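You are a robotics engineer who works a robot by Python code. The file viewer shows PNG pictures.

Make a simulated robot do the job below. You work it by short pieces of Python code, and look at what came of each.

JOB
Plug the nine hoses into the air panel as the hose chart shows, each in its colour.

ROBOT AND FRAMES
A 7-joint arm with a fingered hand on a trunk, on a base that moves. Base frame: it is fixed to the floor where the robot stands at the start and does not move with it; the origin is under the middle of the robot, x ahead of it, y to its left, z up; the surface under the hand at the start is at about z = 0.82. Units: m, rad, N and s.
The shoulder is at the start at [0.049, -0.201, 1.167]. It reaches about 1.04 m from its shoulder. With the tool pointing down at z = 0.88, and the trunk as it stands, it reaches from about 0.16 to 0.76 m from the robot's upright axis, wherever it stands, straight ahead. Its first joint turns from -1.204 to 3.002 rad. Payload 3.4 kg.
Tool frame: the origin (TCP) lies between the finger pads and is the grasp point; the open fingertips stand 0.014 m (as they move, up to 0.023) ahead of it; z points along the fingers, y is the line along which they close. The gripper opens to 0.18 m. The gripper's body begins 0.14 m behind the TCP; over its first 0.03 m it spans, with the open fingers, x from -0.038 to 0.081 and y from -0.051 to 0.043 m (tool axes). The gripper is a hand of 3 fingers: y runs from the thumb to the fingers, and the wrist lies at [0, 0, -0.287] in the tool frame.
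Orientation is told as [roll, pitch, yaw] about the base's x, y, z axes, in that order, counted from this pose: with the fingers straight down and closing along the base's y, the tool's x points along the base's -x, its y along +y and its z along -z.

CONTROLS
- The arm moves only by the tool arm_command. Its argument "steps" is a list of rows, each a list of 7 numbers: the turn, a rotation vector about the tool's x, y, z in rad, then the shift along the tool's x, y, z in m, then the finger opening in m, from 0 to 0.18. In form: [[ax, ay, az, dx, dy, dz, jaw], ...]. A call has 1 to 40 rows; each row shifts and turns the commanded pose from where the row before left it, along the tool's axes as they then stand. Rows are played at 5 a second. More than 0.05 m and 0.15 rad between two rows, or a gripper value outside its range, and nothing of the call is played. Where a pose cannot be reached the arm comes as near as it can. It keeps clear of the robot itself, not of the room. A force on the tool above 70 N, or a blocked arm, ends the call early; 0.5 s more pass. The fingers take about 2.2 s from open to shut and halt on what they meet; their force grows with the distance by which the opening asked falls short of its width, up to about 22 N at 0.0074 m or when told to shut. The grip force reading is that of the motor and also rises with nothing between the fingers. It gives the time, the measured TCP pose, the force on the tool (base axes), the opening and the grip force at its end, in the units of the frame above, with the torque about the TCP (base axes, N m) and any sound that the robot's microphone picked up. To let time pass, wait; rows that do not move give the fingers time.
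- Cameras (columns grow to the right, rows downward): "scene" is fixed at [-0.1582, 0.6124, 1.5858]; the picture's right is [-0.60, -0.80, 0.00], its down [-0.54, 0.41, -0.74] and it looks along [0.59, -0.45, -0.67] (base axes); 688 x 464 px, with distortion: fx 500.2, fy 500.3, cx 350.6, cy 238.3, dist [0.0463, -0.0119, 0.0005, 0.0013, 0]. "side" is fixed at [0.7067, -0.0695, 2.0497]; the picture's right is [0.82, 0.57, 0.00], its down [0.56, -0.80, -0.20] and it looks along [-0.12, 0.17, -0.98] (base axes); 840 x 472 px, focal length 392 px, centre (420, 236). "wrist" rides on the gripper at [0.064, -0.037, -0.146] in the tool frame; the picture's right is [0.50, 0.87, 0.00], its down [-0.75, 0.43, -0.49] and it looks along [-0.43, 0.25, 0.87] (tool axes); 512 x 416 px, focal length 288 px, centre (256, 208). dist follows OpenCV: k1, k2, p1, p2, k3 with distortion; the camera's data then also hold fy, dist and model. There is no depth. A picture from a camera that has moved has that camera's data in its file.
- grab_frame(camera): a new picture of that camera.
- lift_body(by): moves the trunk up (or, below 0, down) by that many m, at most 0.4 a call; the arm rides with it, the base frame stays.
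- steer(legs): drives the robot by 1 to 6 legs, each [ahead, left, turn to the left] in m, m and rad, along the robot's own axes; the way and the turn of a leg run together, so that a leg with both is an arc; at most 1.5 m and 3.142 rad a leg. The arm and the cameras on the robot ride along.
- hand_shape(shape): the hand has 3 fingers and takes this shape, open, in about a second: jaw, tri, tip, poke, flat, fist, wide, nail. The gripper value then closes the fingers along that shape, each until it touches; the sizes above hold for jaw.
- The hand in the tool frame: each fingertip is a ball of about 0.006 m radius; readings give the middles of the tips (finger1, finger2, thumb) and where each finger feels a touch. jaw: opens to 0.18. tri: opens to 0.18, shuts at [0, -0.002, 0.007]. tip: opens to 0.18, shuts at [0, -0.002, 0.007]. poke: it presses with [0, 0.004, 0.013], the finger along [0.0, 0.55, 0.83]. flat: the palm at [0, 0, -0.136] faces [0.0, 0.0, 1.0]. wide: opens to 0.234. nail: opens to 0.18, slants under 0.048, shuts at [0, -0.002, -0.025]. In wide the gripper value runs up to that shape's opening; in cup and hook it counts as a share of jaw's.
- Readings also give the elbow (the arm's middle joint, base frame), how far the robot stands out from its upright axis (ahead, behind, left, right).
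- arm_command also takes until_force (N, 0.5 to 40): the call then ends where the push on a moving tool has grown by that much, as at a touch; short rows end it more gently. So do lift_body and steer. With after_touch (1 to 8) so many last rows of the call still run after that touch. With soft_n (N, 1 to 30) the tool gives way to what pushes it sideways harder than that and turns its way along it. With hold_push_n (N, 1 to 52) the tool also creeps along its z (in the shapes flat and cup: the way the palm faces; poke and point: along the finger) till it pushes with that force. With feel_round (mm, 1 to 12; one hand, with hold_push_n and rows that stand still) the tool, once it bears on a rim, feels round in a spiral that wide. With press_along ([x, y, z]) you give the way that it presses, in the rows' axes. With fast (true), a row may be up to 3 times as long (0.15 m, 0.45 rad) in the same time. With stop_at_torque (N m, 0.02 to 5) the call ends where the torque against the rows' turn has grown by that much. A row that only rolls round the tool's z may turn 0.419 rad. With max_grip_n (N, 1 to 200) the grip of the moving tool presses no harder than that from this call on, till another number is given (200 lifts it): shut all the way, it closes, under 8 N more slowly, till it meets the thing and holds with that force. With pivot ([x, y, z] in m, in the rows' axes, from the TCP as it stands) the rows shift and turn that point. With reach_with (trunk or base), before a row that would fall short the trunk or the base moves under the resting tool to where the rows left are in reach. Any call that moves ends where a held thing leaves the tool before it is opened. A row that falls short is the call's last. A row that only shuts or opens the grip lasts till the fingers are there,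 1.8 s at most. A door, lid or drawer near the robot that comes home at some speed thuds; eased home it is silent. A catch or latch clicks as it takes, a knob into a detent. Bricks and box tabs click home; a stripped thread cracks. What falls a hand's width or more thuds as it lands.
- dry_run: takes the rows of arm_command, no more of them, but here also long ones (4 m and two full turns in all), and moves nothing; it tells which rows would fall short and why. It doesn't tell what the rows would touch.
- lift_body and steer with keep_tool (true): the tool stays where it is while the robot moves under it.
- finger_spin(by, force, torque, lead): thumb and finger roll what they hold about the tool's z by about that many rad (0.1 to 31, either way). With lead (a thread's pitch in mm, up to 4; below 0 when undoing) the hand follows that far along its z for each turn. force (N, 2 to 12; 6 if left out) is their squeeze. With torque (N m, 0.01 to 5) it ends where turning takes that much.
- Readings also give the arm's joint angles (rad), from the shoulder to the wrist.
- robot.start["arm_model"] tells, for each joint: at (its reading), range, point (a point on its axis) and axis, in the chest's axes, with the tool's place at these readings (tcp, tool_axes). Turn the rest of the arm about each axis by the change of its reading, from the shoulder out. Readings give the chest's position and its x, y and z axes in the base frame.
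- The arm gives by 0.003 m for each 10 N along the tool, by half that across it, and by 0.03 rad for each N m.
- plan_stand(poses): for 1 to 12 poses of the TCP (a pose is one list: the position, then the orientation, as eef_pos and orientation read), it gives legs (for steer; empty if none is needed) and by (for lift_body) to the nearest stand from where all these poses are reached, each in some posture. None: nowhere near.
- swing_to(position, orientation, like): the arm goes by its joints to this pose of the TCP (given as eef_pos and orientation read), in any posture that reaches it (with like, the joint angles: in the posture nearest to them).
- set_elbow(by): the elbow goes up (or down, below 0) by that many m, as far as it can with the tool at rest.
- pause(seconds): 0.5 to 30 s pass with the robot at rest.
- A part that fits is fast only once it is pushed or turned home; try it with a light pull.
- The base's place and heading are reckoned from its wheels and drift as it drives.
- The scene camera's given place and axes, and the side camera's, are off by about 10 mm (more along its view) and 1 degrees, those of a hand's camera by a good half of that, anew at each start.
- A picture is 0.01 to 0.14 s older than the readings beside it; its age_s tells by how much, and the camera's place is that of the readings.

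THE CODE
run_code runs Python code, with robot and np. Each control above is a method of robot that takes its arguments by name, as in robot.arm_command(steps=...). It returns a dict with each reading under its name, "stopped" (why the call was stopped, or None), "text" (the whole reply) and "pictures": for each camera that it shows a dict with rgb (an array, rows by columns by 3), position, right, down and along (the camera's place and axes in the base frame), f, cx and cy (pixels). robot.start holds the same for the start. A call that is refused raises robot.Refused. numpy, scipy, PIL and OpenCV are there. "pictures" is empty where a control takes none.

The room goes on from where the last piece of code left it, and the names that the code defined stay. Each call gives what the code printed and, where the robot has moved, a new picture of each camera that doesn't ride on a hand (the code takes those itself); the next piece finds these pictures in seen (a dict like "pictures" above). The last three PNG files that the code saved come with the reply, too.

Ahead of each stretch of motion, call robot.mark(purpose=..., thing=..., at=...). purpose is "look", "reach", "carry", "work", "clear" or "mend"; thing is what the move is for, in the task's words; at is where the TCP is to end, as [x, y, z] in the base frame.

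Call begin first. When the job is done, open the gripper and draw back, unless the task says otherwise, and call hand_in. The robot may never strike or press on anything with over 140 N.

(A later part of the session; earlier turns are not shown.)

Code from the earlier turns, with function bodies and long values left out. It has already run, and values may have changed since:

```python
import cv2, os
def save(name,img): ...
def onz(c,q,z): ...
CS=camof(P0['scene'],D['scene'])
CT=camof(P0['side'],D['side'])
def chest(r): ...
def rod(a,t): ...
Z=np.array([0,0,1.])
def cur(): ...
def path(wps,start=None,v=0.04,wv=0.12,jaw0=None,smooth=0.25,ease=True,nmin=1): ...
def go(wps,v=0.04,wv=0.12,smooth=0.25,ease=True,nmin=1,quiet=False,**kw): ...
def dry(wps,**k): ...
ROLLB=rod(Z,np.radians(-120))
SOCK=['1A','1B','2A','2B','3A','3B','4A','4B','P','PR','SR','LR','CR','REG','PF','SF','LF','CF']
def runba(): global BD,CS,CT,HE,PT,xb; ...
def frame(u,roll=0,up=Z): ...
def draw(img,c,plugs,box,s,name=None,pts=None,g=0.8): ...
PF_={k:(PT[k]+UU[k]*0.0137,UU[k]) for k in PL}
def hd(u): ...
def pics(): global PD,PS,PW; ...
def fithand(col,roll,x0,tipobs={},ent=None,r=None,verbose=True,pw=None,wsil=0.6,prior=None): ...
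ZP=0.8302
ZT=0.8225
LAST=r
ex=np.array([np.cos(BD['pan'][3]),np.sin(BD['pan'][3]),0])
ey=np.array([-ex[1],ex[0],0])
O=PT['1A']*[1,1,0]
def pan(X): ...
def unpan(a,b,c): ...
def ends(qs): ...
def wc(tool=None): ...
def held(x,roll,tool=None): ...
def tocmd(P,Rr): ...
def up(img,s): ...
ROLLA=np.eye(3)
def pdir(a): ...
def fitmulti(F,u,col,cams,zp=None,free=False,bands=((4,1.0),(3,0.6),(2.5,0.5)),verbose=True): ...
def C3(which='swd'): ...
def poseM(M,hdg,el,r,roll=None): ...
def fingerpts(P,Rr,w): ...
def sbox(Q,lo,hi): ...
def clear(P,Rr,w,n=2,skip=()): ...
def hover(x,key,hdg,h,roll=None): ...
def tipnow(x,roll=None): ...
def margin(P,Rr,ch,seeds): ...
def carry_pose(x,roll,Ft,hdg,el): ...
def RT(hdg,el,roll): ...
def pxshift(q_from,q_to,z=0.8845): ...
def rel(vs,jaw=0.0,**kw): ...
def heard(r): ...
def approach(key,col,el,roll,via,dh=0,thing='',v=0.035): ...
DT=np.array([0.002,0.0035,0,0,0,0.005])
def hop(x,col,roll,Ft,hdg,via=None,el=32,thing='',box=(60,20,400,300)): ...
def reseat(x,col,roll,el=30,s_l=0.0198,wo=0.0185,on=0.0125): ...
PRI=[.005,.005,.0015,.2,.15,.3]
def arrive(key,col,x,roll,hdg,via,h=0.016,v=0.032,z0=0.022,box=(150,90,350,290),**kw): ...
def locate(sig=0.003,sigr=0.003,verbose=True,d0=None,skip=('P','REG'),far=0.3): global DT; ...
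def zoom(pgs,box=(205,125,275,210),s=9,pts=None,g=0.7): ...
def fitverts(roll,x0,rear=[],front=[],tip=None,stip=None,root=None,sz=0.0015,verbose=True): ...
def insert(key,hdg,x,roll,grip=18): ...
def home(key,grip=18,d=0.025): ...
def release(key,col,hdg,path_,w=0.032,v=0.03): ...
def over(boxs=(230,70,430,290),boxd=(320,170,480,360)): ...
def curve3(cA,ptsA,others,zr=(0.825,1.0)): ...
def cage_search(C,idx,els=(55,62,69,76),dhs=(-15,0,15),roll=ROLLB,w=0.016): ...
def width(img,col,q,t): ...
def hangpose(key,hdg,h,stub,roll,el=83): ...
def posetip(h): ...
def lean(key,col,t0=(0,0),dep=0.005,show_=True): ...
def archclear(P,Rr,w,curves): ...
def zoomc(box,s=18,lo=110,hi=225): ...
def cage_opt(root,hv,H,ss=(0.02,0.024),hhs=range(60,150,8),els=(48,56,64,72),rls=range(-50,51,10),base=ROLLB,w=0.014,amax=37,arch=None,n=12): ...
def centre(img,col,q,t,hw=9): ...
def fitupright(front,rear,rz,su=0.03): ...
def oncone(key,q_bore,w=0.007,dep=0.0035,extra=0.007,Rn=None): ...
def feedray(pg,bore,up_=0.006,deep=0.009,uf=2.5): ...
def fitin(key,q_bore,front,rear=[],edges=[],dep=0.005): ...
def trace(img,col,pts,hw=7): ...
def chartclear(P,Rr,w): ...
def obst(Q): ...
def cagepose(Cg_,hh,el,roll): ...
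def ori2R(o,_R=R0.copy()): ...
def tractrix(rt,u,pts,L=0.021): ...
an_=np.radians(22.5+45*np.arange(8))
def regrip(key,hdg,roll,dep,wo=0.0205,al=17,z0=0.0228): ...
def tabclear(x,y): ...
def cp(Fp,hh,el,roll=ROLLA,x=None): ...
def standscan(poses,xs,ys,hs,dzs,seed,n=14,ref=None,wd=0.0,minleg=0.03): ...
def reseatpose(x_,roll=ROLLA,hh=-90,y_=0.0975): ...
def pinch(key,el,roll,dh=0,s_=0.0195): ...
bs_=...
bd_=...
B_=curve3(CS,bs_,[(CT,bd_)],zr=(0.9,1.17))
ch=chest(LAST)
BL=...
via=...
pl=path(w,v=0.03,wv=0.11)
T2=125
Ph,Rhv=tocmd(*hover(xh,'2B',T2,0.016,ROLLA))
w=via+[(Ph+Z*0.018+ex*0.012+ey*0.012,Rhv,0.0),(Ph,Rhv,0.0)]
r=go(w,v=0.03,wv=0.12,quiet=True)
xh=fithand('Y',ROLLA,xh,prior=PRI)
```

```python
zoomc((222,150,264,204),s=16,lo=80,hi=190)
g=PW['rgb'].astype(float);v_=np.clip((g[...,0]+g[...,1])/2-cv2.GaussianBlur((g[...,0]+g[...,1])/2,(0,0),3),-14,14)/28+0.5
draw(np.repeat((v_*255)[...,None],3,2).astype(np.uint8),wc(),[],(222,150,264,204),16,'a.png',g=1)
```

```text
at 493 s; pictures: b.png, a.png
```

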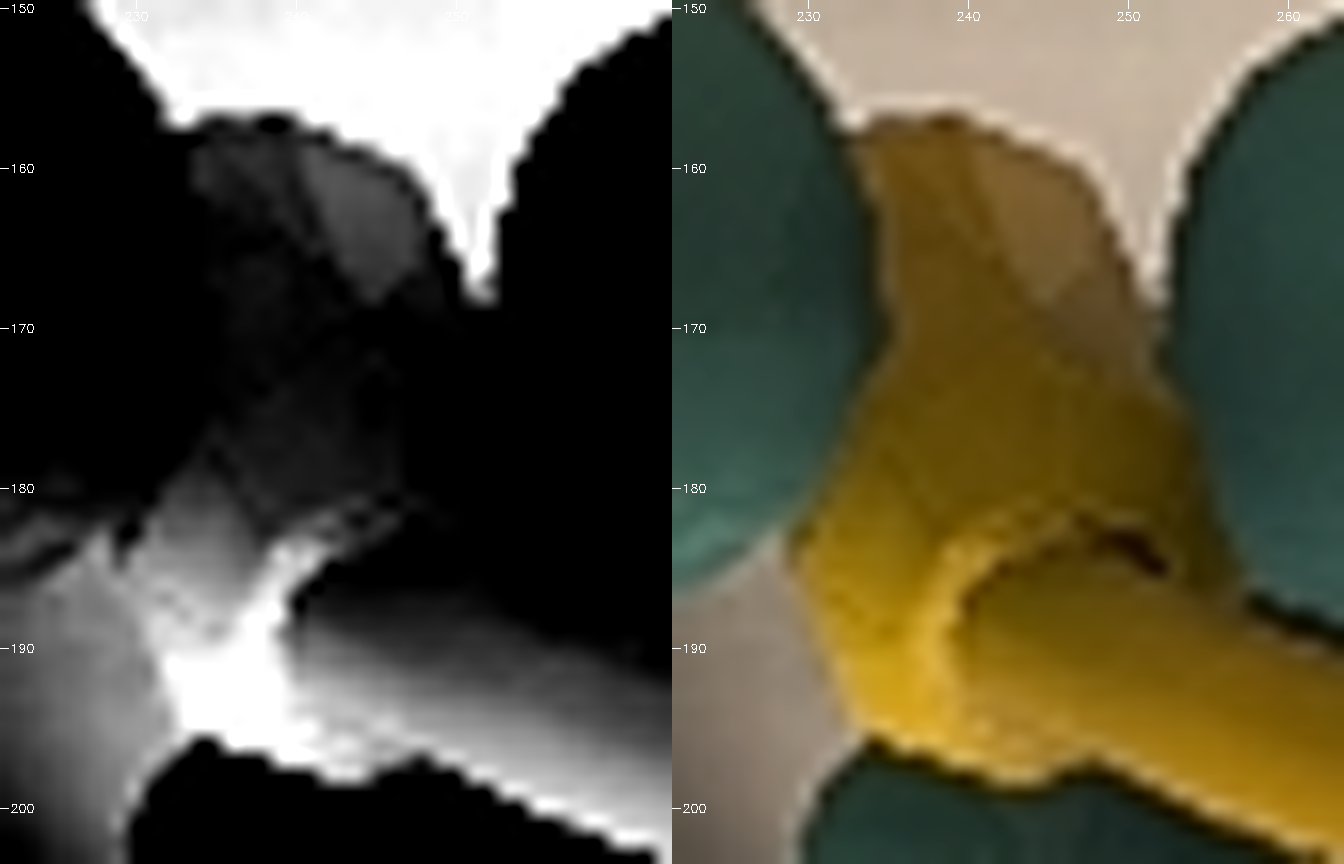

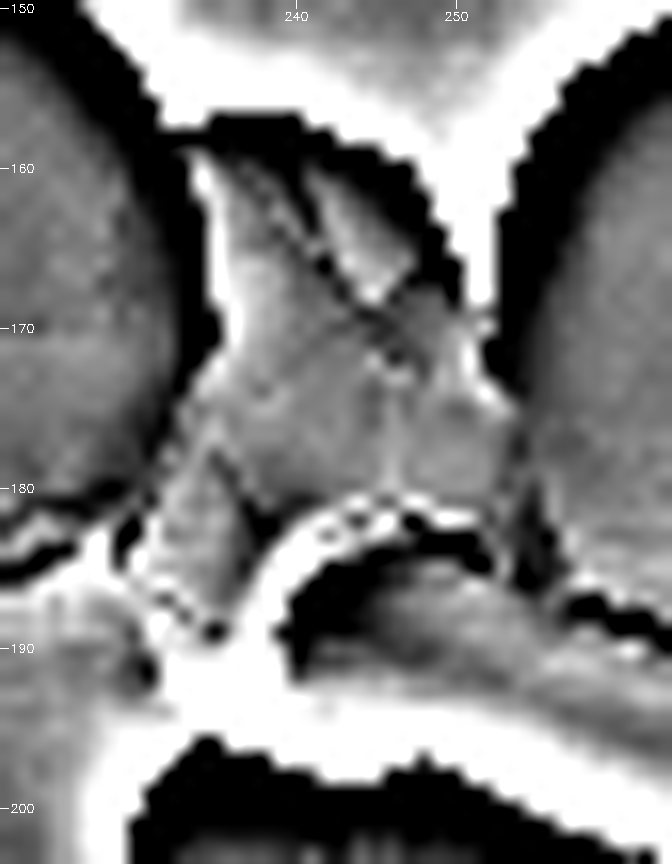

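```python
xv=fitverts(ROLLA,np.array([0,-0.006,0.0238,np.radians(12),0,0]),rear=[(228.7,184.2),(233.3,195.2),(234,175),(245.5,171.4)],front=[(239.3,156.7),(247.5,160.5)],root=np.array([245.5,189.7]))
print('tip off',(1000*(pan(tipnow(xv,ROLLA))-pan(PT['2B']))).round(1),'u',pan(O+held(xv,ROLLA)[1])-pan(O))
def showv(x,roll,box,key=None,s=9,g=0.7):
    pg=held(x,roll);_,e1,e2=frame(pg[1],pg[2],pg[3]);rg=0.0078*(np.outer(np.cos(an_),e1)+np.outer(np.sin(an_),e2))
    zoom([pg],box=box,s=s,pts=([PT[key]] if key else [])+list(pg[0]+rg)+list(pg[0]-pg[1]*0.0253+rg),g=g)
showv(xv,ROLLA,(210,125,280,210),'2B')
```

```text
x [-1.9 -4.5 23. ] [ 7.6 -6.7 -1.1] tip(tool) [-3.6 -6.5 37.8] res [[1.0, 0.8, -0.7, -1.7, 0.6, 0.2, -0.7, 0.0], [-0.4, -0.2, 0.4, 0.2], [], [], [-0.2, -0.2], [0.1, 0.2, 0.5]] stations [18.  17.3 15.1]
tip off [ 2.5 -9.  20.9] u [-0.0085 -0.2744 -0.9616]
at 493 s; pictures: a.png
```

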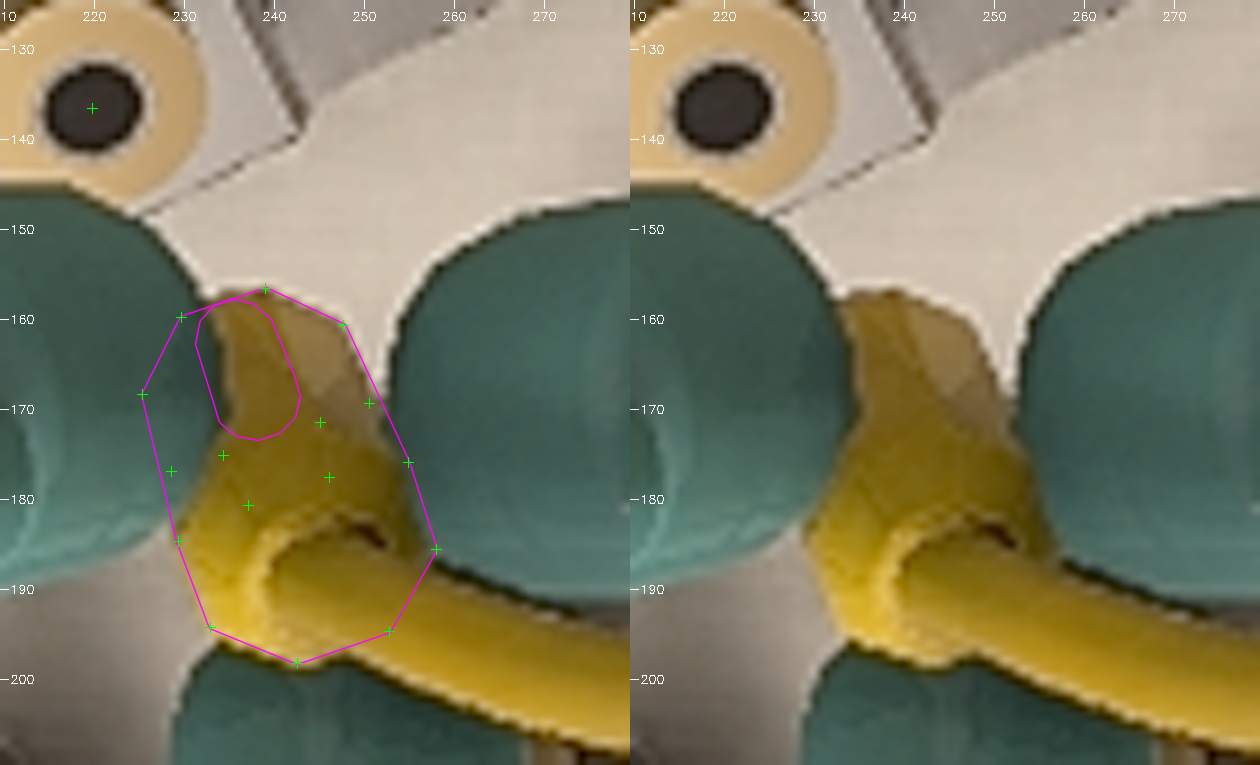

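```python
xh=xv;P_,R_=hover(xh,'2B',T2,-0.015,ROLLA);print(clear(P_,R_,0.02,2,skip=('2B',)),archclear(P_,R_,0.02,{'b':BL}))
ok=insert('2B',T2,xh,ROLLA);print(ok)
pics();showv(xh,ROLLA,(210,125,280,210),'2B')
save('b.png',draw(PD['rgb'],CT,[],(340,170,580,300),5))
```

```text
[(23.5, '3B', 'f1', 6), (24.9, 'valve1', 'th', 0)] (-0.005, 'b', 46)
fed 5.1 mm [0.4, 0.3, 4.1] False []
push [ -1.4   1.8 -11.9] [-4.4, 1.3, 27.9] False ['heard: snap'] [[0.0077, 0.0075, 0.007], [-0.0068, 0.0077, 0.0054], [-0.0003, -0.0117, 0.0048]]
True
at 497 s; pictures: scene, side, a.png, b.png
```

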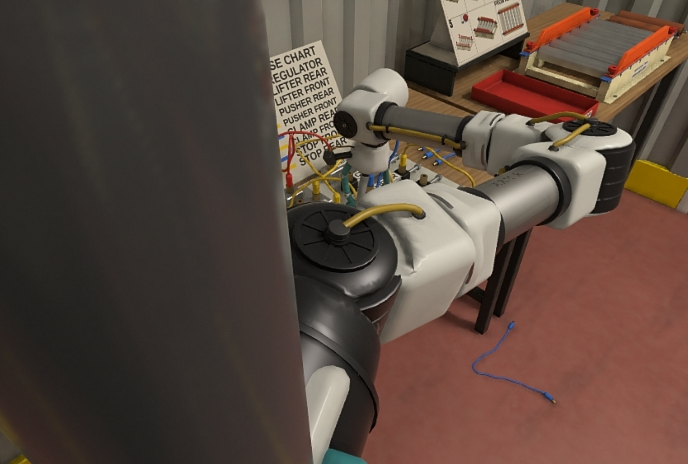

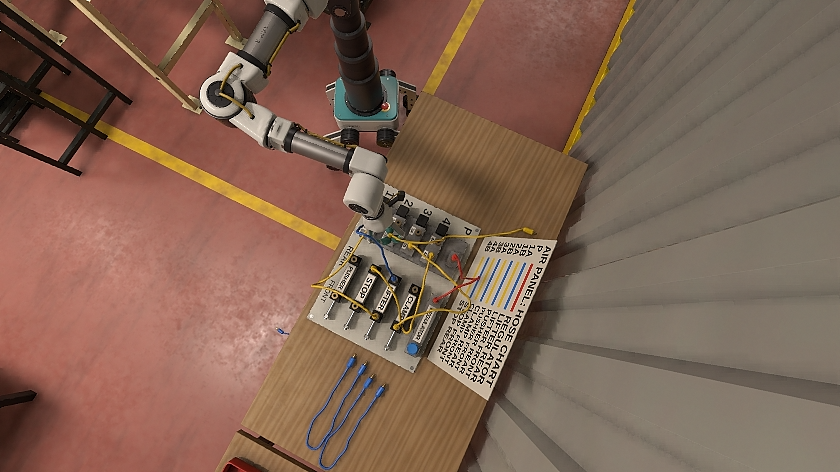

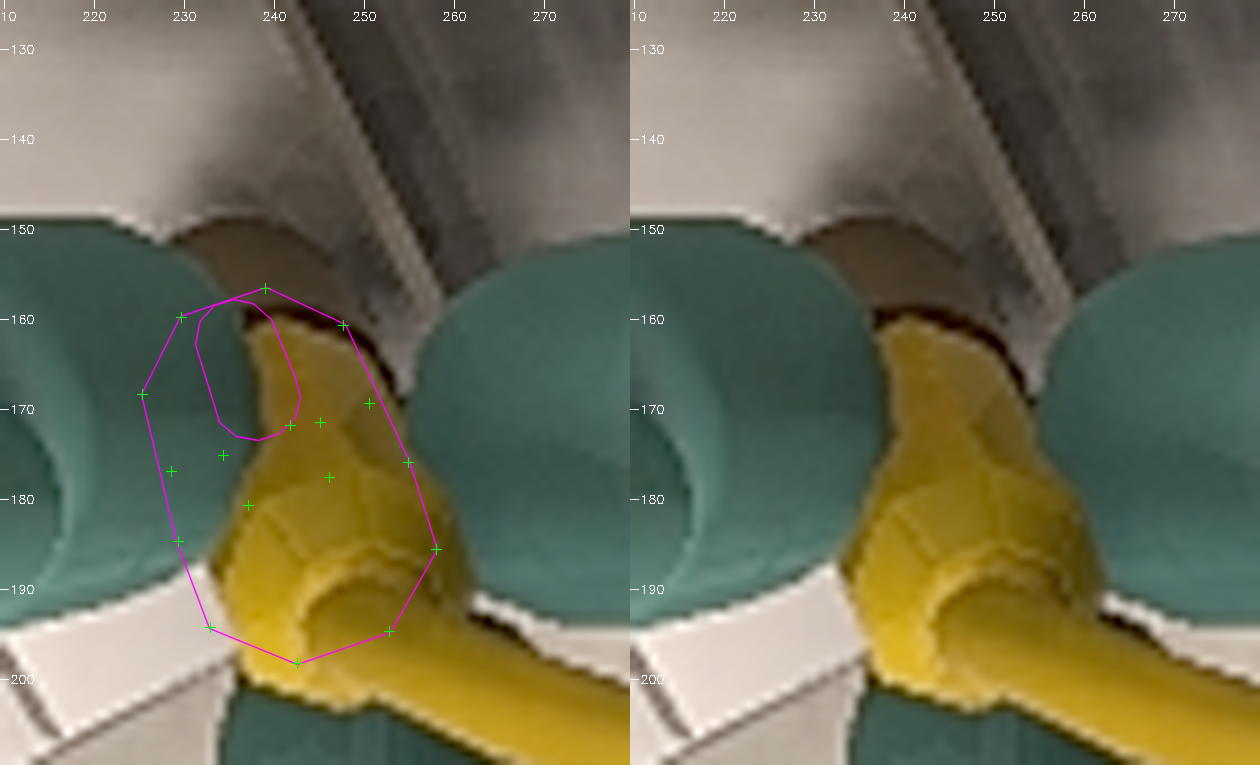

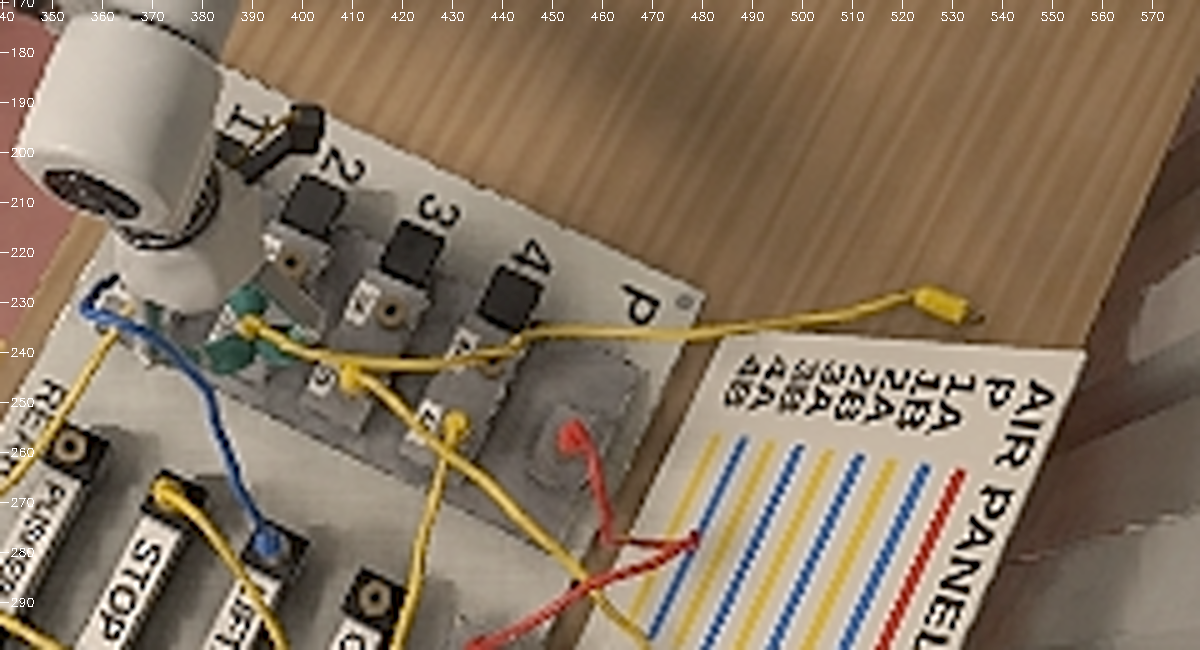

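```python
a0,A0=cur()
release('2B','Y',T2,[(Z*0.05+ey*0.012,None),(unpan(0.16,0.09,1.0)-a0,RT(85,88,ROLLA)),(unpan(0.31,0.17,0.97)-a0,RT(35,68,ROLLA))],w=0.03,v=0.035)
print(pan(cur()[0]),LAST['joint angles']);locate(sig=0.005,sigr=0.005)
save('a.png',draw(PW['rgb'],wc(),[],(0,0,512,416),2,None,[PT[k] for k in SOCK]))
save('b.png',draw(PD['rgb'],CT,[],(340,150,580,300),5))
```

```text
eased [-3.6, 3.2, 3.2] []
[1.0, -0.2, -0.3] None []
[0.3125 0.1676 0.9688] [1.667, 1.667, -1.747, 1.677, 1.618, -1.094, 2.971]
no sockets
at 505 s; pictures: scene, side, a.png, b.png
```

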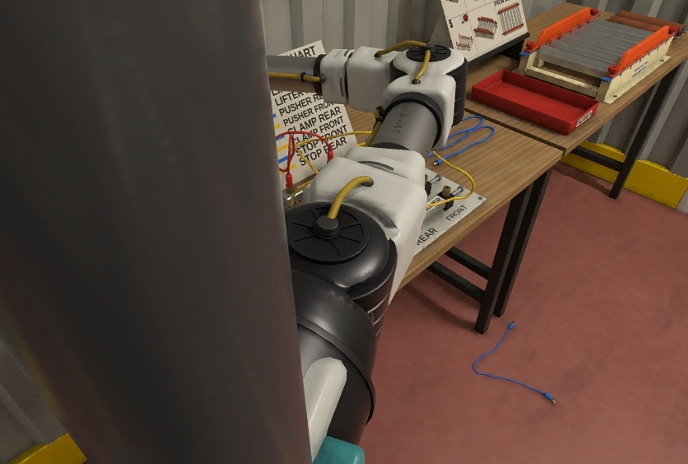

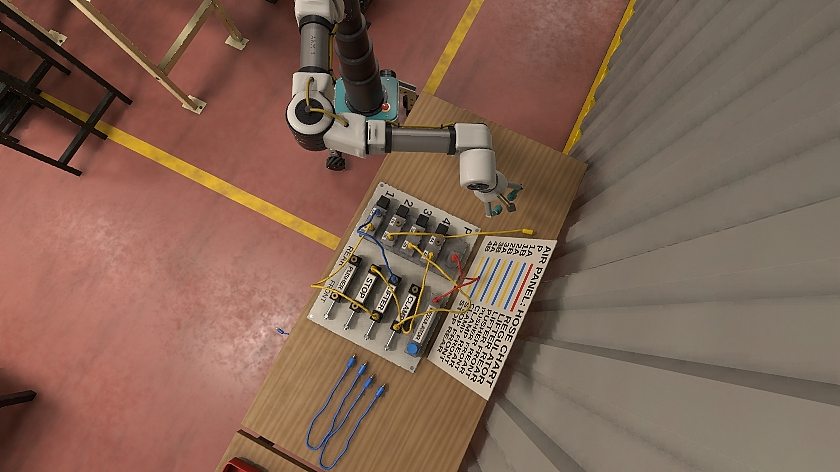

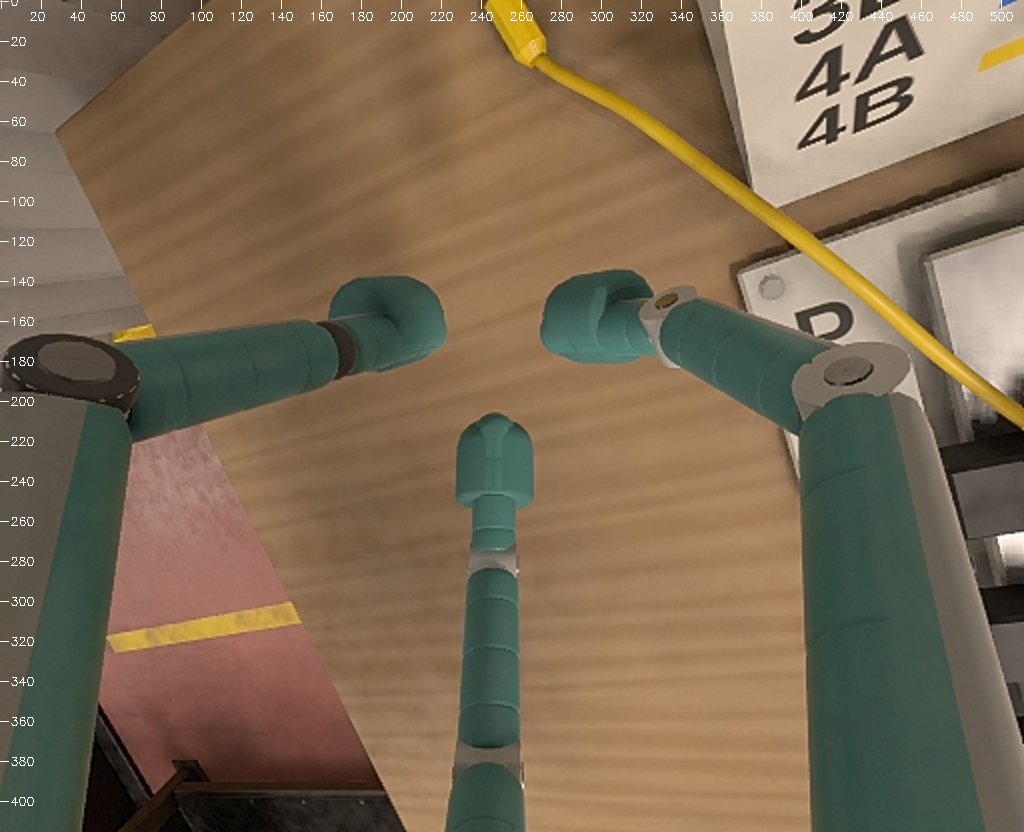

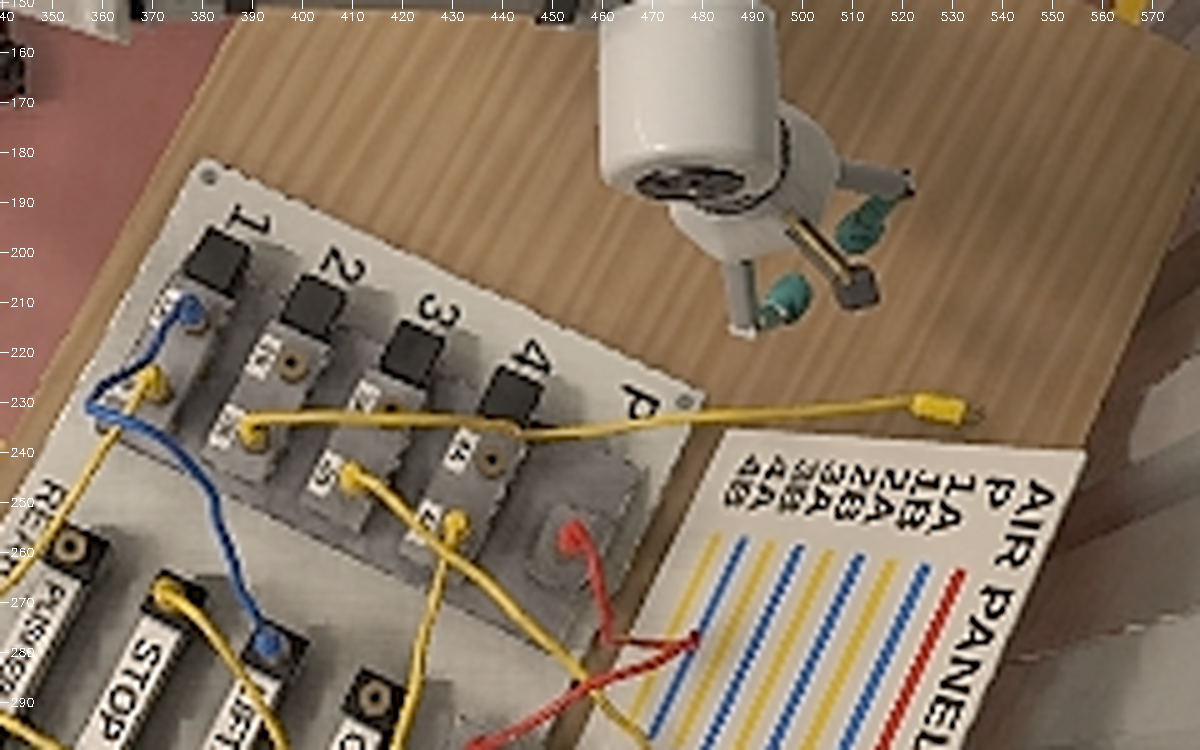

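```python
F0=onz(CT,(532.5,232),ZP);Rr_=onz(CT,(522.5,230),ZP);u0=F0-Rr_;u0/=np.linalg.norm(u0)
F,u=fitmulti(F0,u0,'Y',C3('d'),bands=((6,1.4),(4,1.0),(3,0.6)));F,u=fitmulti(F,u,'Y',C3('wd'),bands=((6,1.4),(4,1.0),(3,0.6)));PF_['Y4b']=(F,u)
hw_=np.array([(270,32),(290,44),(310,55),(340,76),(380,104),(420,136),(460,170),(505,208)]);hd_=np.array([(522,230),(515,230),(505,231),(490,232),(475,233.5),(460,235.5),(446,237),(438,235),(420,233),(400,233),(390,234)])
Hh=curve3(wc(),hw_,[(CT,hd_)],zr=(0.824,0.95));print(np.c_[pan(Hh[:,:3]),Hh[:,3]].round(3))
S0=robot.start['pictures']['side']['rgb']
save('a.png',np.hstack([draw(S0,CT,[],(410,220,570,410),4),draw(PD['rgb'],CT,[],(410,220,570,410),4)]))
for el in (42,45):
  for dh in (0,8):
    Pp,Rp=poseM(np.r_[(F-u*0.0195)[:2],ZT+0.0028],hd(u)-hd(ex)+dh,el,0.0158,ROLLB);print(el,dh,clear(Pp,Rp,0.028,2,skip=('table',)),archclear(Pp,Rp,0.021,{'y':Hh[:,:3]}))
```

```text
F [0.4598 0.1674 0.8302] hdg(panel) 6.7 pitch -0.0 rms [('d', 107, 0.27)]
F [0.4568 0.1661 0.8302] hdg(panel) 13.8 pitch -0.0 rms [('w', 680, 0.21), ('d', 107, 0.34)]
[[0.421 0.156 0.84  0.014]
 [0.401 0.141 0.857 0.054]
 [0.384 0.129 0.868 0.029]
 [0.36  0.113 0.875 0.036]
 [0.331 0.094 0.885 0.021]
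 [0.301 0.076 0.882 0.032]
 [0.267 0.056 0.871 0.049]
 [0.227 0.032 0.859 0.045]]
42 0 [(-29.9, 'chart', 'f2', 16), (66.9, 'plate', 'f2', 18)] (0.001, 'y', 43)
42 8 [(-54.1, 'chart', 'f2', 13), (70.9, 'plate', 'body', 0)] (0.013, 'y', 44)
45 0 [(-29.8, 'chart', 'f2', 16), (72.0, 'plate', 'f2', 18)] (0.005, 'y', 43)
45 8 [(-48.8, 'chart', 'f2', 14), (78.2, 'plate', 'body', 0)] (0.015, 'y', 50)
at 505 s; pictures: a.png
```

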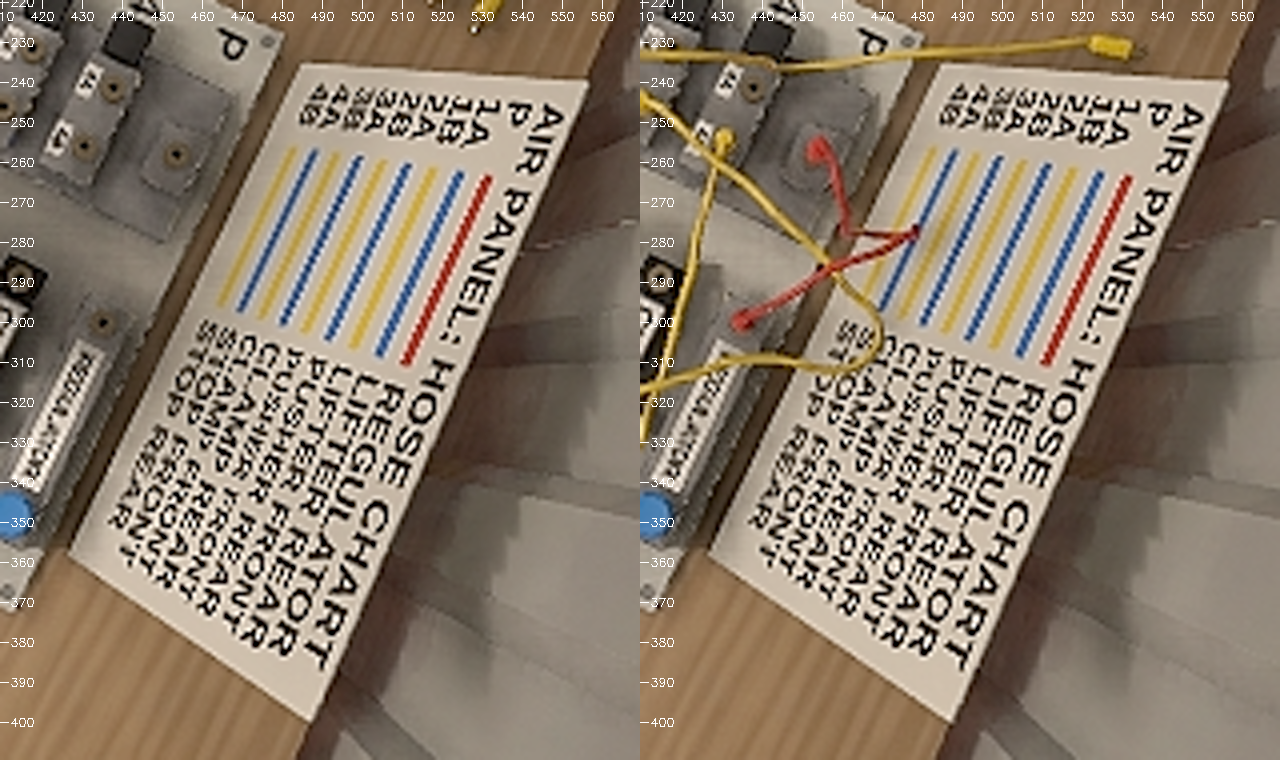

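```python
Ff,uf=fitmulti(F,u,'Y',C3('wd'),free=True,bands=((6,1.4),(4,1.0),(3,0.6)));print('root',pan(Ff-uf*0.03))
print(pan(ends([(wc(),(266.5,30.5)),(CT,(522.3,229.8))])[0]))
save('a.png',np.hstack([draw(PW['rgb'],wc(),[(Ff,uf)],(225,0,325,75),7,None,g=0.7),draw(PW['rgb'],wc(),[],(225,0,325,75),7,None,g=0.7)]))
cs_=[unpan(0.331+(z_-ZT)*0.555,0.095,z_) for z_ in (ZT,0.86,0.9,0.95,1.0)]
draw(PW['rgb'],wc(),[],(300,0,512,200),4,'b.png',cs_+[PT['s2']])
print(pan(onz(CT,(484.5,235.5),ZT)),pan(onz(CT,(556.5,239.5),1.09)),pan(onz(wc(),(385,101),ZT)))
```

```text
F [0.4493 0.1618 0.8487] hdg(panel) 13.7 pitch -9.3 rms [('w', 658, 0.12), ('d', 109, 0.34)]
root [0.4205 0.1548 0.8536]
[0.427  0.1612 0.8329]
[0.3277 0.095  0.8225] [0.4771 0.0937 1.09  ] [0.3316 0.0859 0.8225]
at 505 s; pictures: a.png, b.png
```

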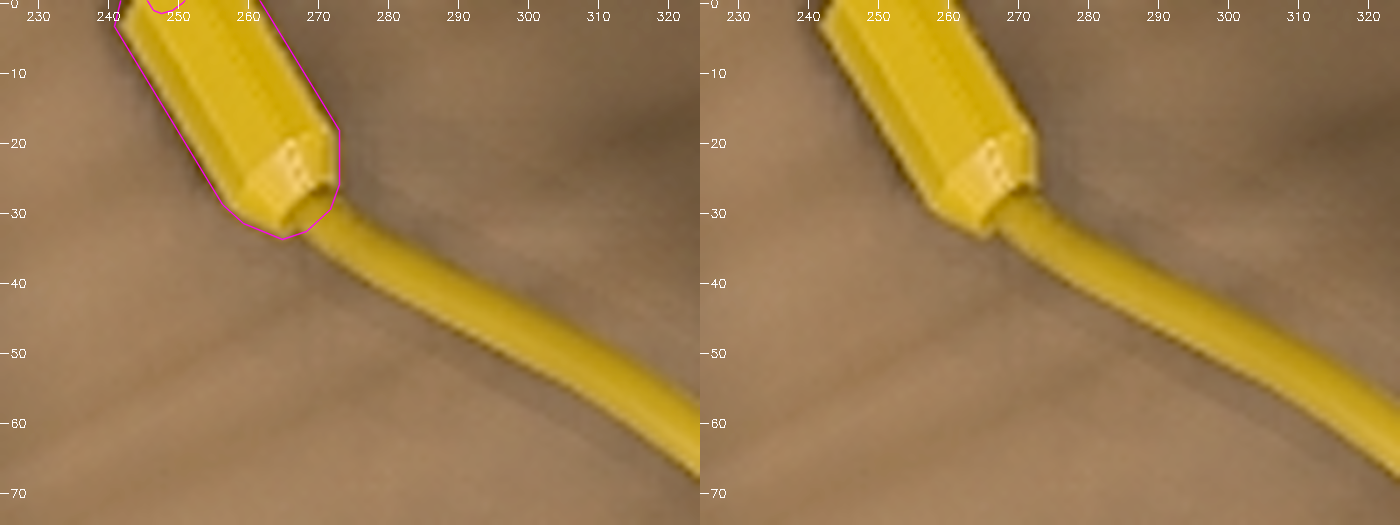

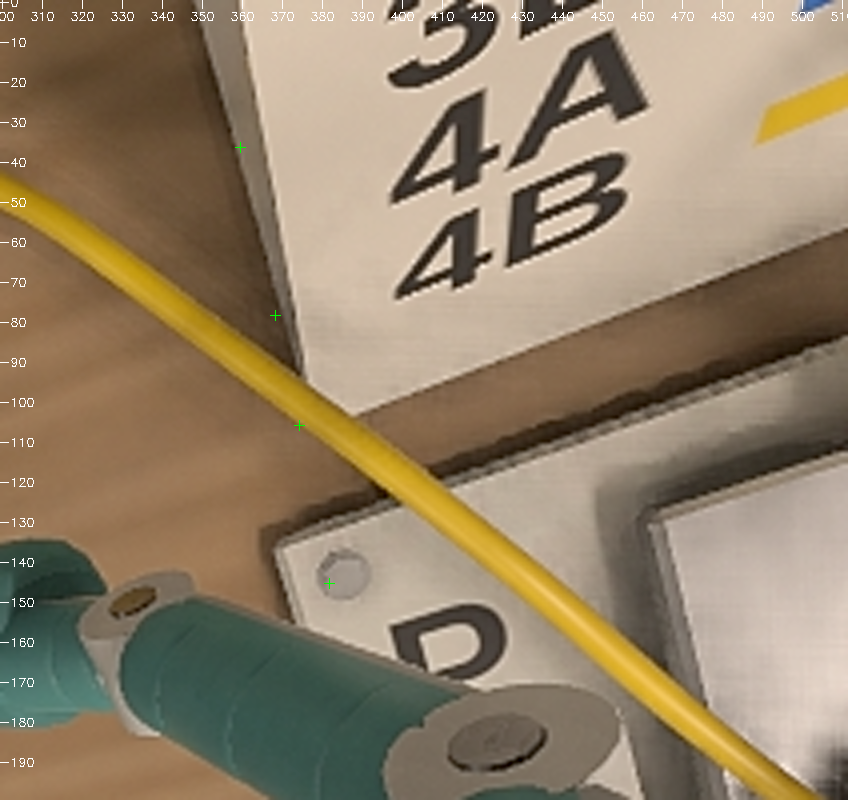

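```python
def chart2(P,Rr,w,ye=0.093):
    fp=fingerpts(P,Rr,w);Q=pan(fp[:,:3]);d_=np.abs((0.333+(Q[:,2]-ZT)*0.555-Q[:,0])*0.874);e=np.maximum(Q[:,1]-ye,0)
    d1=np.hypot(d_,e);d2=sbox(Q,(0.331,-0.33,0.8),(0.52,ye,ZT+0.005));dd=np.minimum(d1,d2)-fp[:,3];return round(float(dd.min()*1000),1),int(dd.argmin())
F,u=PF_['Y4b'];print(pan(F),hd(u)-hd(ex))
ch=chest(LAST);q0=np.array(LAST['joint angles']);q0[6]-=2.0
for el in (42,46):
  for dh in (-14,-8,0,6):
    Pp,Rp=poseM(np.r_[(F-u*0.0195)[:2],ZT+0.0028],hd(u)-hd(ex)+dh,el,0.0158,ROLLB)
    P1,R1=poseM(F-u*0.019+Z*0.006,hd(u)-hd(ex)+dh,el,0.021,ROLLB)
    print(el,dh,chart2(Pp,Rp,0.021),chart2(P1,R1,0.028),margin(Pp,Rp,ch,[q0]))
P1,R1=tocmd(*poseM(F-u*0.035+Z*0.04+ey*0.012,8,46,0.021,ROLLB))
w=[(unpan(0.36,0.2,0.93),RT(20,56,rod(Z,-np.radians(65))),0.028),(P1,R1,0.028)]
r=dry(w,v=0.03,wv=0.13);print(min(chart2(p_+DT[:3],R_,0.028) for p_,R_,j in path(w,v=0.03,wv=0.13)))
```

```text
[0.4568 0.1661 0.8302] 13.799999999999999
42 -14 (9.9, 40) (7.2, 40) (1.13, array([ 0.4729,  1.3634, -1.0946,  1.3785,  0.2912, -0.3508,  2.5163]))
42 -8 (3.1, 41) (1.8, 41) (1.17, array([ 0.5077,  1.3814, -1.1552,  1.3399,  0.3302, -0.2174,  2.4289]))
42 0 (-6.2, 42) (-5.0, 42) (1.17, array([ 0.6707,  1.3995, -1.3553,  1.3009,  0.5665, -0.0631,  2.1439]))
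42 6 (-7.1, 43) (-6.9, 42) (0.62, array([ 1.2939,  1.3927, -1.9502,  1.3184,  1.763 , -0.0751,  0.9776]))
46 -14 (9.9, 40) (7.2, 40) (0.9, array([ 0.982 ,  1.3877, -1.6667,  1.3816,  0.4764, -0.3389,  2.4638]))
46 -8 (3.5, 41) (2.1, 41) (0.68, array([ 1.1509,  1.395 , -1.8865,  1.3432,  0.5043, -0.1999,  2.4032]))
46 0 (-5.2, 42) (-4.8, 42) (0.62, array([ 1.2255,  1.396 , -1.9414,  1.3359,  0.9509, -0.1165,  1.8647]))
46 6 (-7.7, 43) (-6.4, 42) (0.6, array([ 1.3443,  1.3778, -1.9661,  1.2975,  1.7596, -0.1823,  0.9854]))
16 every row is in reach
fingertips at the last pose, as now bent (base frame): [[0.835, 0.355, 0.895], [0.818, 0.33, 0.872], [0.807, 0.367, 0.872]]
(13.5, 38)
at 505 s; pictures: scene, side
```

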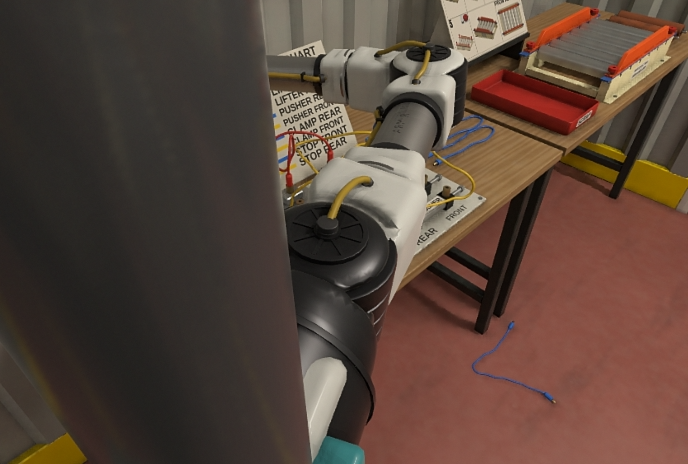

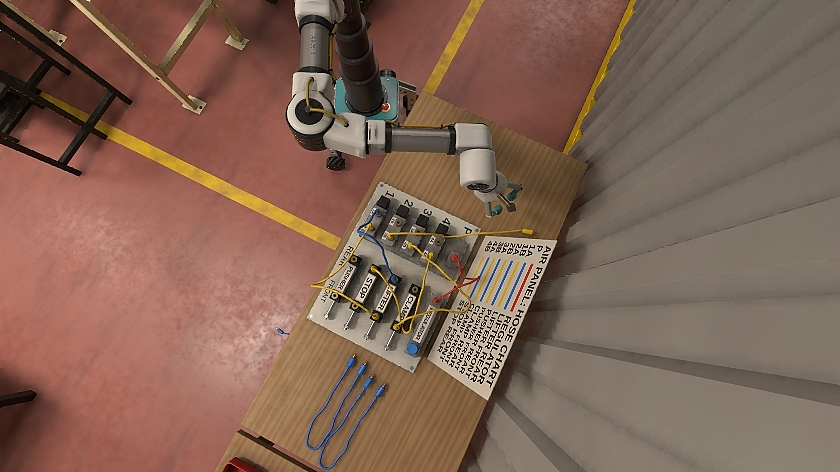

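```python
_obst0=obst
def obst(Q):
    o=_obst0(Q);d_=np.abs((0.333+(Q[:,2]-ZT)*0.555-Q[:,0])*0.874);e=np.maximum(np.maximum(Q[:,1]-0.094,-0.33-Q[:,1]),0);t=np.maximum(Q[:,2]-1.09,0)
    behind=(0.333+(Q[:,2]-ZT)*0.555-Q[:,0])<0
    o['chart']=np.where(behind&(e==0)&(t==0)&(Q[:,1]<0.06),-d_,np.minimum(np.sqrt(d_**2+e**2+t**2),sbox(Q,(0.331,-0.33,0.8),(0.52,0.094,ZT+0.005))));return o
root=unpan(0.427,0.160,0.831)
H=np.array([root,unpan(0.401,0.141,0.848),unpan(0.384,0.129,0.858),unpan(0.36,0.113,0.868),unpan(0.331,0.094,0.876),unpan(0.301,0.076,0.876),unpan(0.267,0.056,0.871)])
hv=H[1]-H[0];hv/=np.linalg.norm(hv);print(hd(-hv)-hd(ex),np.degrees(np.arcsin(hv[2])))
oc=cage_opt(root,hv,H,ss=(0.02,0.026),hhs=range(-5,50,8),els=(42,50,58),rls=range(-60,61,12),base=ROLLB,w=0.013,amax=36)
```

```text
36.2 27.830002528148782
[np.float64(3.5), 0.026, 11, 42, 36, 25, (6.2, 'table', 'f2', 0), np.float64(2.5)]  0.88
[3.4, 0.02, 11, 42, 36, 25, (3.4, 'table', 'f2', 0), np.float64(2.5)]  0.94
[np.float64(3.2), 0.02, 3, 42, 24, 30, (4.3, 'table', 'f2', 0), np.float64(2.2)]  0.95
[np.float64(3.2), 0.02, 11, 50, 36, 29, (4.5, 'table', 'f2', 0), np.float64(2.2)]  0.63
[np.float64(3.2), 0.026, 11, 50, 36, 29, (7.3, 'table', 'f2', 0), np.float64(2.2)]  0.62
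[np.float64(3.1), 0.026, 3, 42, 24, 30, (7.1, 'table', 'f2', 0), np.float64(2.1)]  0.9
[np.float64(3.0), 0.02, 3, 42, 36, 30, (3.4, 'table', 'f2', 0), np.float64(2.0)]  0.95
[np.float64(2.9), 0.02, 3, 50, 36, 34, (4.5, 'table', 'f2', 0), np.float64(1.9)]  1.02
[np.float64(2.9), 0.026, 3, 42, 36, 30, (6.2, 'table', 'f2', 0), np.float64(1.9)]  0.91
[np.float64(2.9), 0.026, 3, 50, 24, 34, (8.1, 'table', 'f2', 0), np.float64(1.9)]  0.8
[2.8, 0.02, 3, 42, 48, 30, (2.8, 'table', 'f2', 0), np.float64(2.0)]  0.98
[np.float64(2.8), 0.02, 3, 50, 24, 34, (5.3, 'table', 'f2', 0), np.float64(1.8)]  0.84
at 505 s; pictures: none, as the robot has not moved
```

```python
WA=(wc(),PW['rgb'].copy())
RL=ROLLB@rod(Z,np.radians(34));Rc=RT(10,48,RL);Pc=root+hv*0.024-Rc[:,2]*0.007
P1,R1=tocmd(Pc+Z*0.028-pdir(10)*0.006+ey*0.006,Rc)
robot.mark(purpose='reach',thing='yellow hose behind its free plug',at=[float(v) for v in tocmd(Pc,Rc)[0]])
w=[(unpan(0.365,0.175,0.925),RT(20,56,rod(Z,-np.radians(50))),0.026),(P1,R1,0.024)]
r=dry(w,v=0.03,wv=0.13);assert 'every row' in r['text'];print(min(clear(p_+DT[:3],R_,0.026,1)[0] for p_,R_,j in path(w,v=0.03,wv=0.13)))
r=go(w,v=0.03,wv=0.13,quiet=True);print(r['contact_force'],r['joint angles'],(1000*(cur()[0]-P1)).round(1))
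pics();draw(PW['rgb'],wc(),[PF_['Y4b']],(170,80,370,300),5,'a.png',list(H),g=0.7)
save('b.png',draw(PW['rgb'],wc(),[],(0,0,512,416),2,None,[PT['s2']]+cs_))
```

```text
12 every row is in reach
fingertips at the last pose, as now bent (base frame): [[0.814, 0.321, 0.884], [0.786, 0.315, 0.859], [0.791, 0.35, 0.873]]
(17.6, 'chart', 'f1', 14)
[0.1, 0.3, 0.5] [1.375, 1.583, -1.986, 1.59, 0.834, -0.298, 2.552] [ 0.8 -1.9  2. ]
at 508 s; pictures: scene, side, a.png, b.png
```

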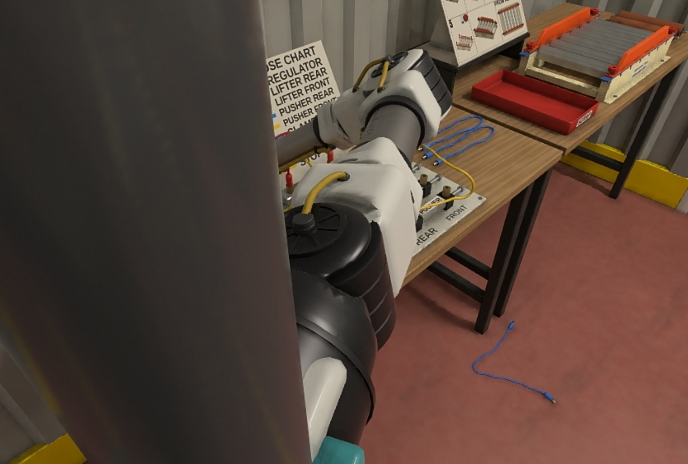

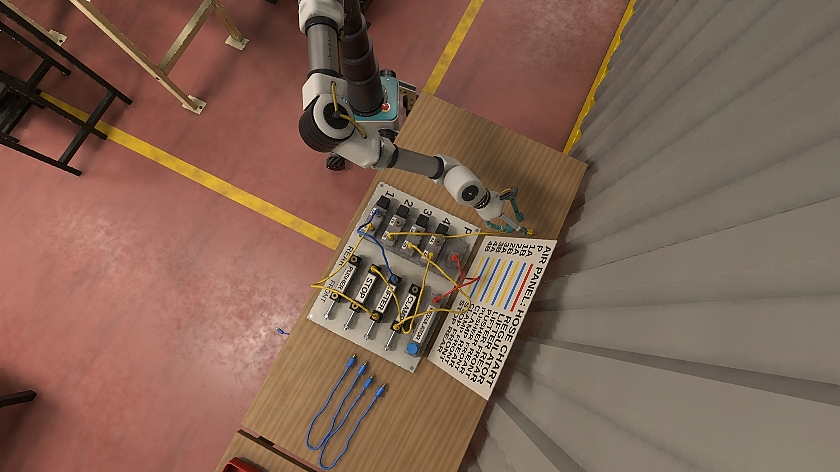

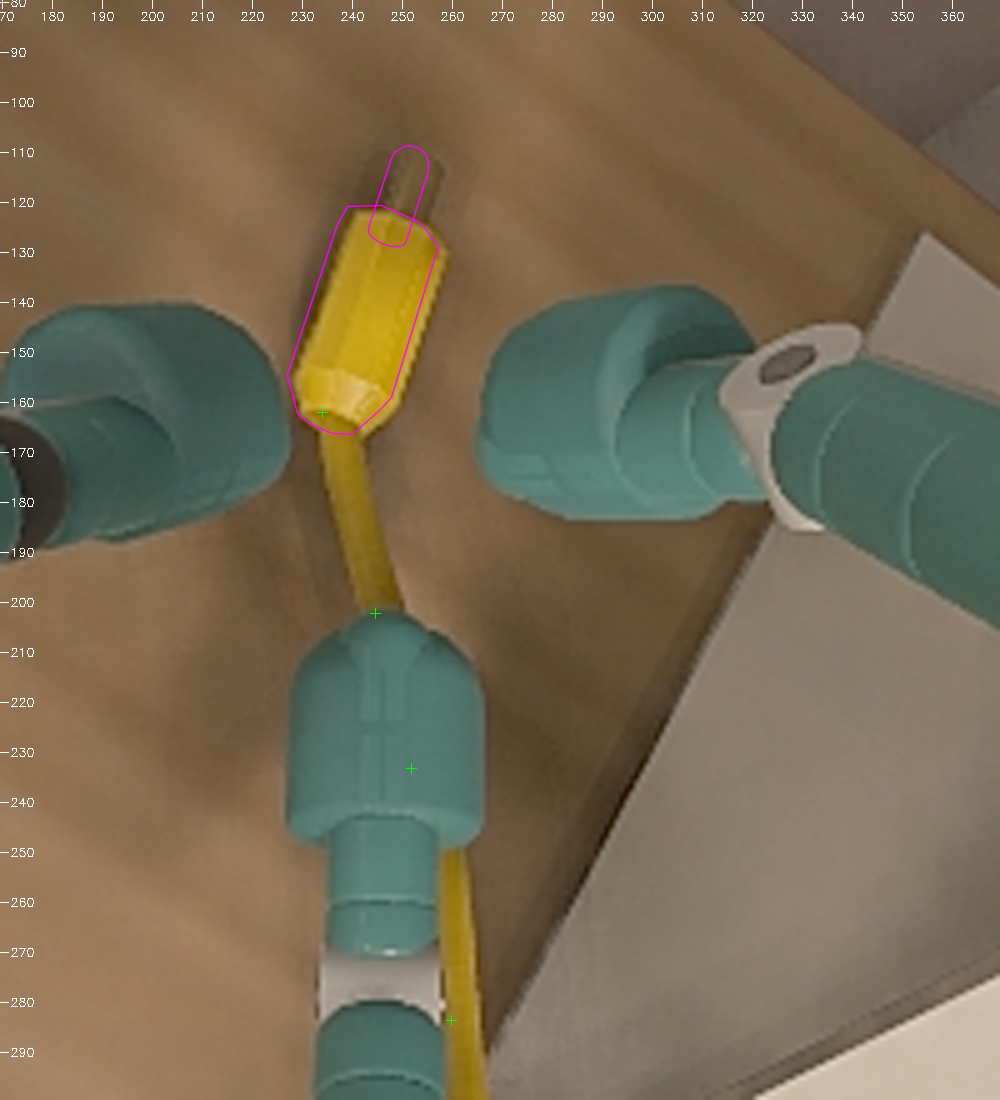

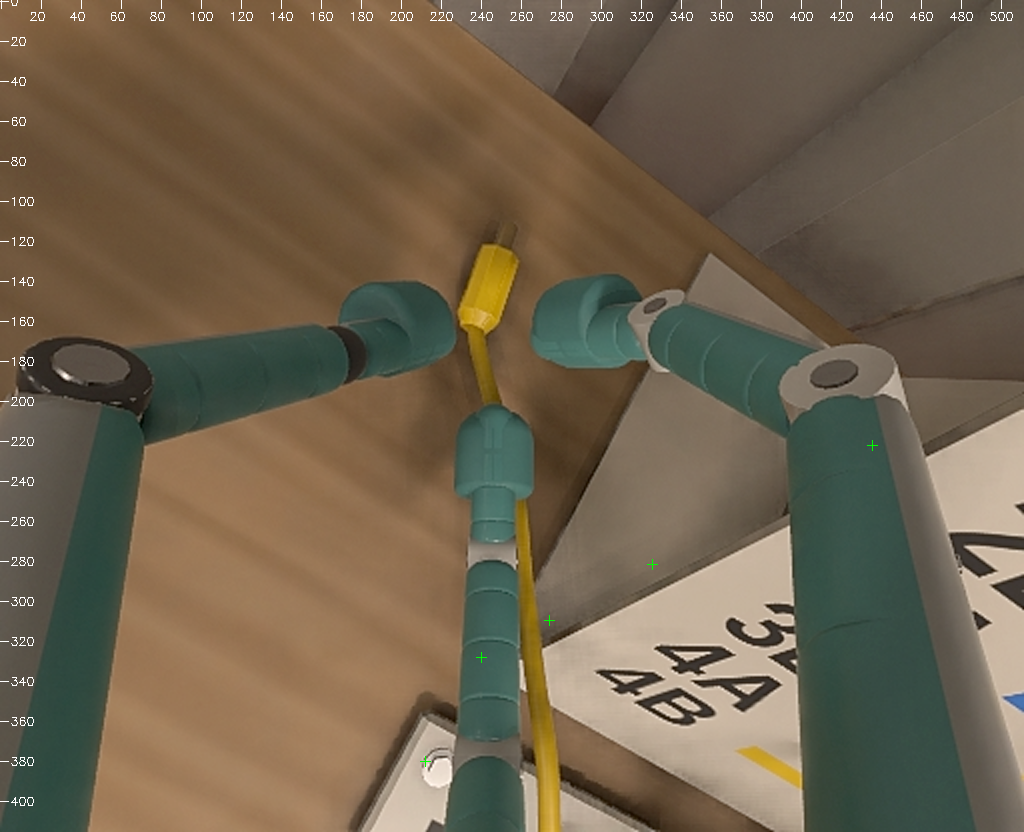

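```python
F,u=fitmulti(*PF_['Y4b'],'Y',C3('w'),bands=((6,1.4),(4,1.0),(3,0.6),(2.5,0.5)))
Fa,ua=fitmulti(F,u,'Y',[(WA[0],WA[1],'w')],bands=((6,1.4),(4,1.0),(3,0.6),(2.5,0.5)))
Ff,uf=fitmulti(F,u,'Y',C3('w')+[(WA[0],WA[1],'w')],free=True);print('root',pan(Ff-uf*0.03))
cA=dict(WA[0]);cA['t']=cA['t']+(F-u*0.02)-(Fa-ua*0.02)
pa=trace(WA[1],'Y',[(272,33.5),(280,38.5),(290,44),(300,49.5),(310,55),(325,65.5),(340,76),(380,104),(420,136),(460,170),(505,208)],hw=7)
pb=trace(PW['rgb'],'Y',[(238,169),(239.5,176),(242.5,188),(245,198)],hw=9);pb=np.vstack([pb,[(258.5,250),(262.3,290),(267.5,330),(272,370),(274,410)]])
Hh=curve3(wc(),pb,[(cA,pa)],zr=(0.824,0.93));root=F-u*0.03
print(pan(root).round(4));print(np.c_[pan(Hh[:,:3]),Hh[:,3],np.linalg.norm(Hh[:,:3]-root,axis=1)].round(4))
Hd=curve3(wc(),pb,[(CT,hd_)],zr=(0.824,0.93));print(np.c_[pan(Hd[:,:3]),Hd[:,3]].round(4))
```

```text
F [0.4575 0.165  0.8302] hdg(panel) 13.8 pitch -0.0 rms [('w', 790, 0.26)]
F [0.4566 0.1661 0.8302] hdg(panel) 14.0 pitch -0.0 rms [('w', 563, 0.23)]
F [0.4538 0.1649 0.8373] hdg(panel) 14.0 pitch 1.6 rms [('w', 815, 0.2), ('w', 587, 0.2)]
root [0.4247 0.1576 0.8365]
[0.4283 0.1579 0.8302]
[[0.424  0.155  0.832  0.5247 0.0055]
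 [0.4196 0.1518 0.8325 0.1262 0.0109]
 [0.4118 0.146  0.837  0.2434 0.0214]
 [0.4057 0.1412 0.841  0.1246 0.0301]
 [0.3773 0.1205 0.859  0.2074 0.0695]
 [0.358  0.1082 0.863  0.1507 0.0921]
 [0.3408 0.0978 0.8705 0.2212 0.1136]
 [0.325  0.0878 0.875  0.2323 0.1326]
 [0.3094 0.0781 0.876  0.1794 0.1504]]
[[0.4202 0.1555 0.8415 0.0352]
 [0.4153 0.1527 0.844  0.0823]
 [0.4076 0.1473 0.8495 0.0876]
 [0.4016 0.143  0.854  0.03  ]
 [0.3756 0.1231 0.8685 0.102 ]
 [0.3574 0.1116 0.8725 0.1144]
 [0.3411 0.1013 0.8785 0.1208]
 [0.3261 0.0915 0.882  0.1041]
 [0.3109 0.0816 0.882  0.0407]]
at 508 s; pictures: none, as the robot has not moved
```

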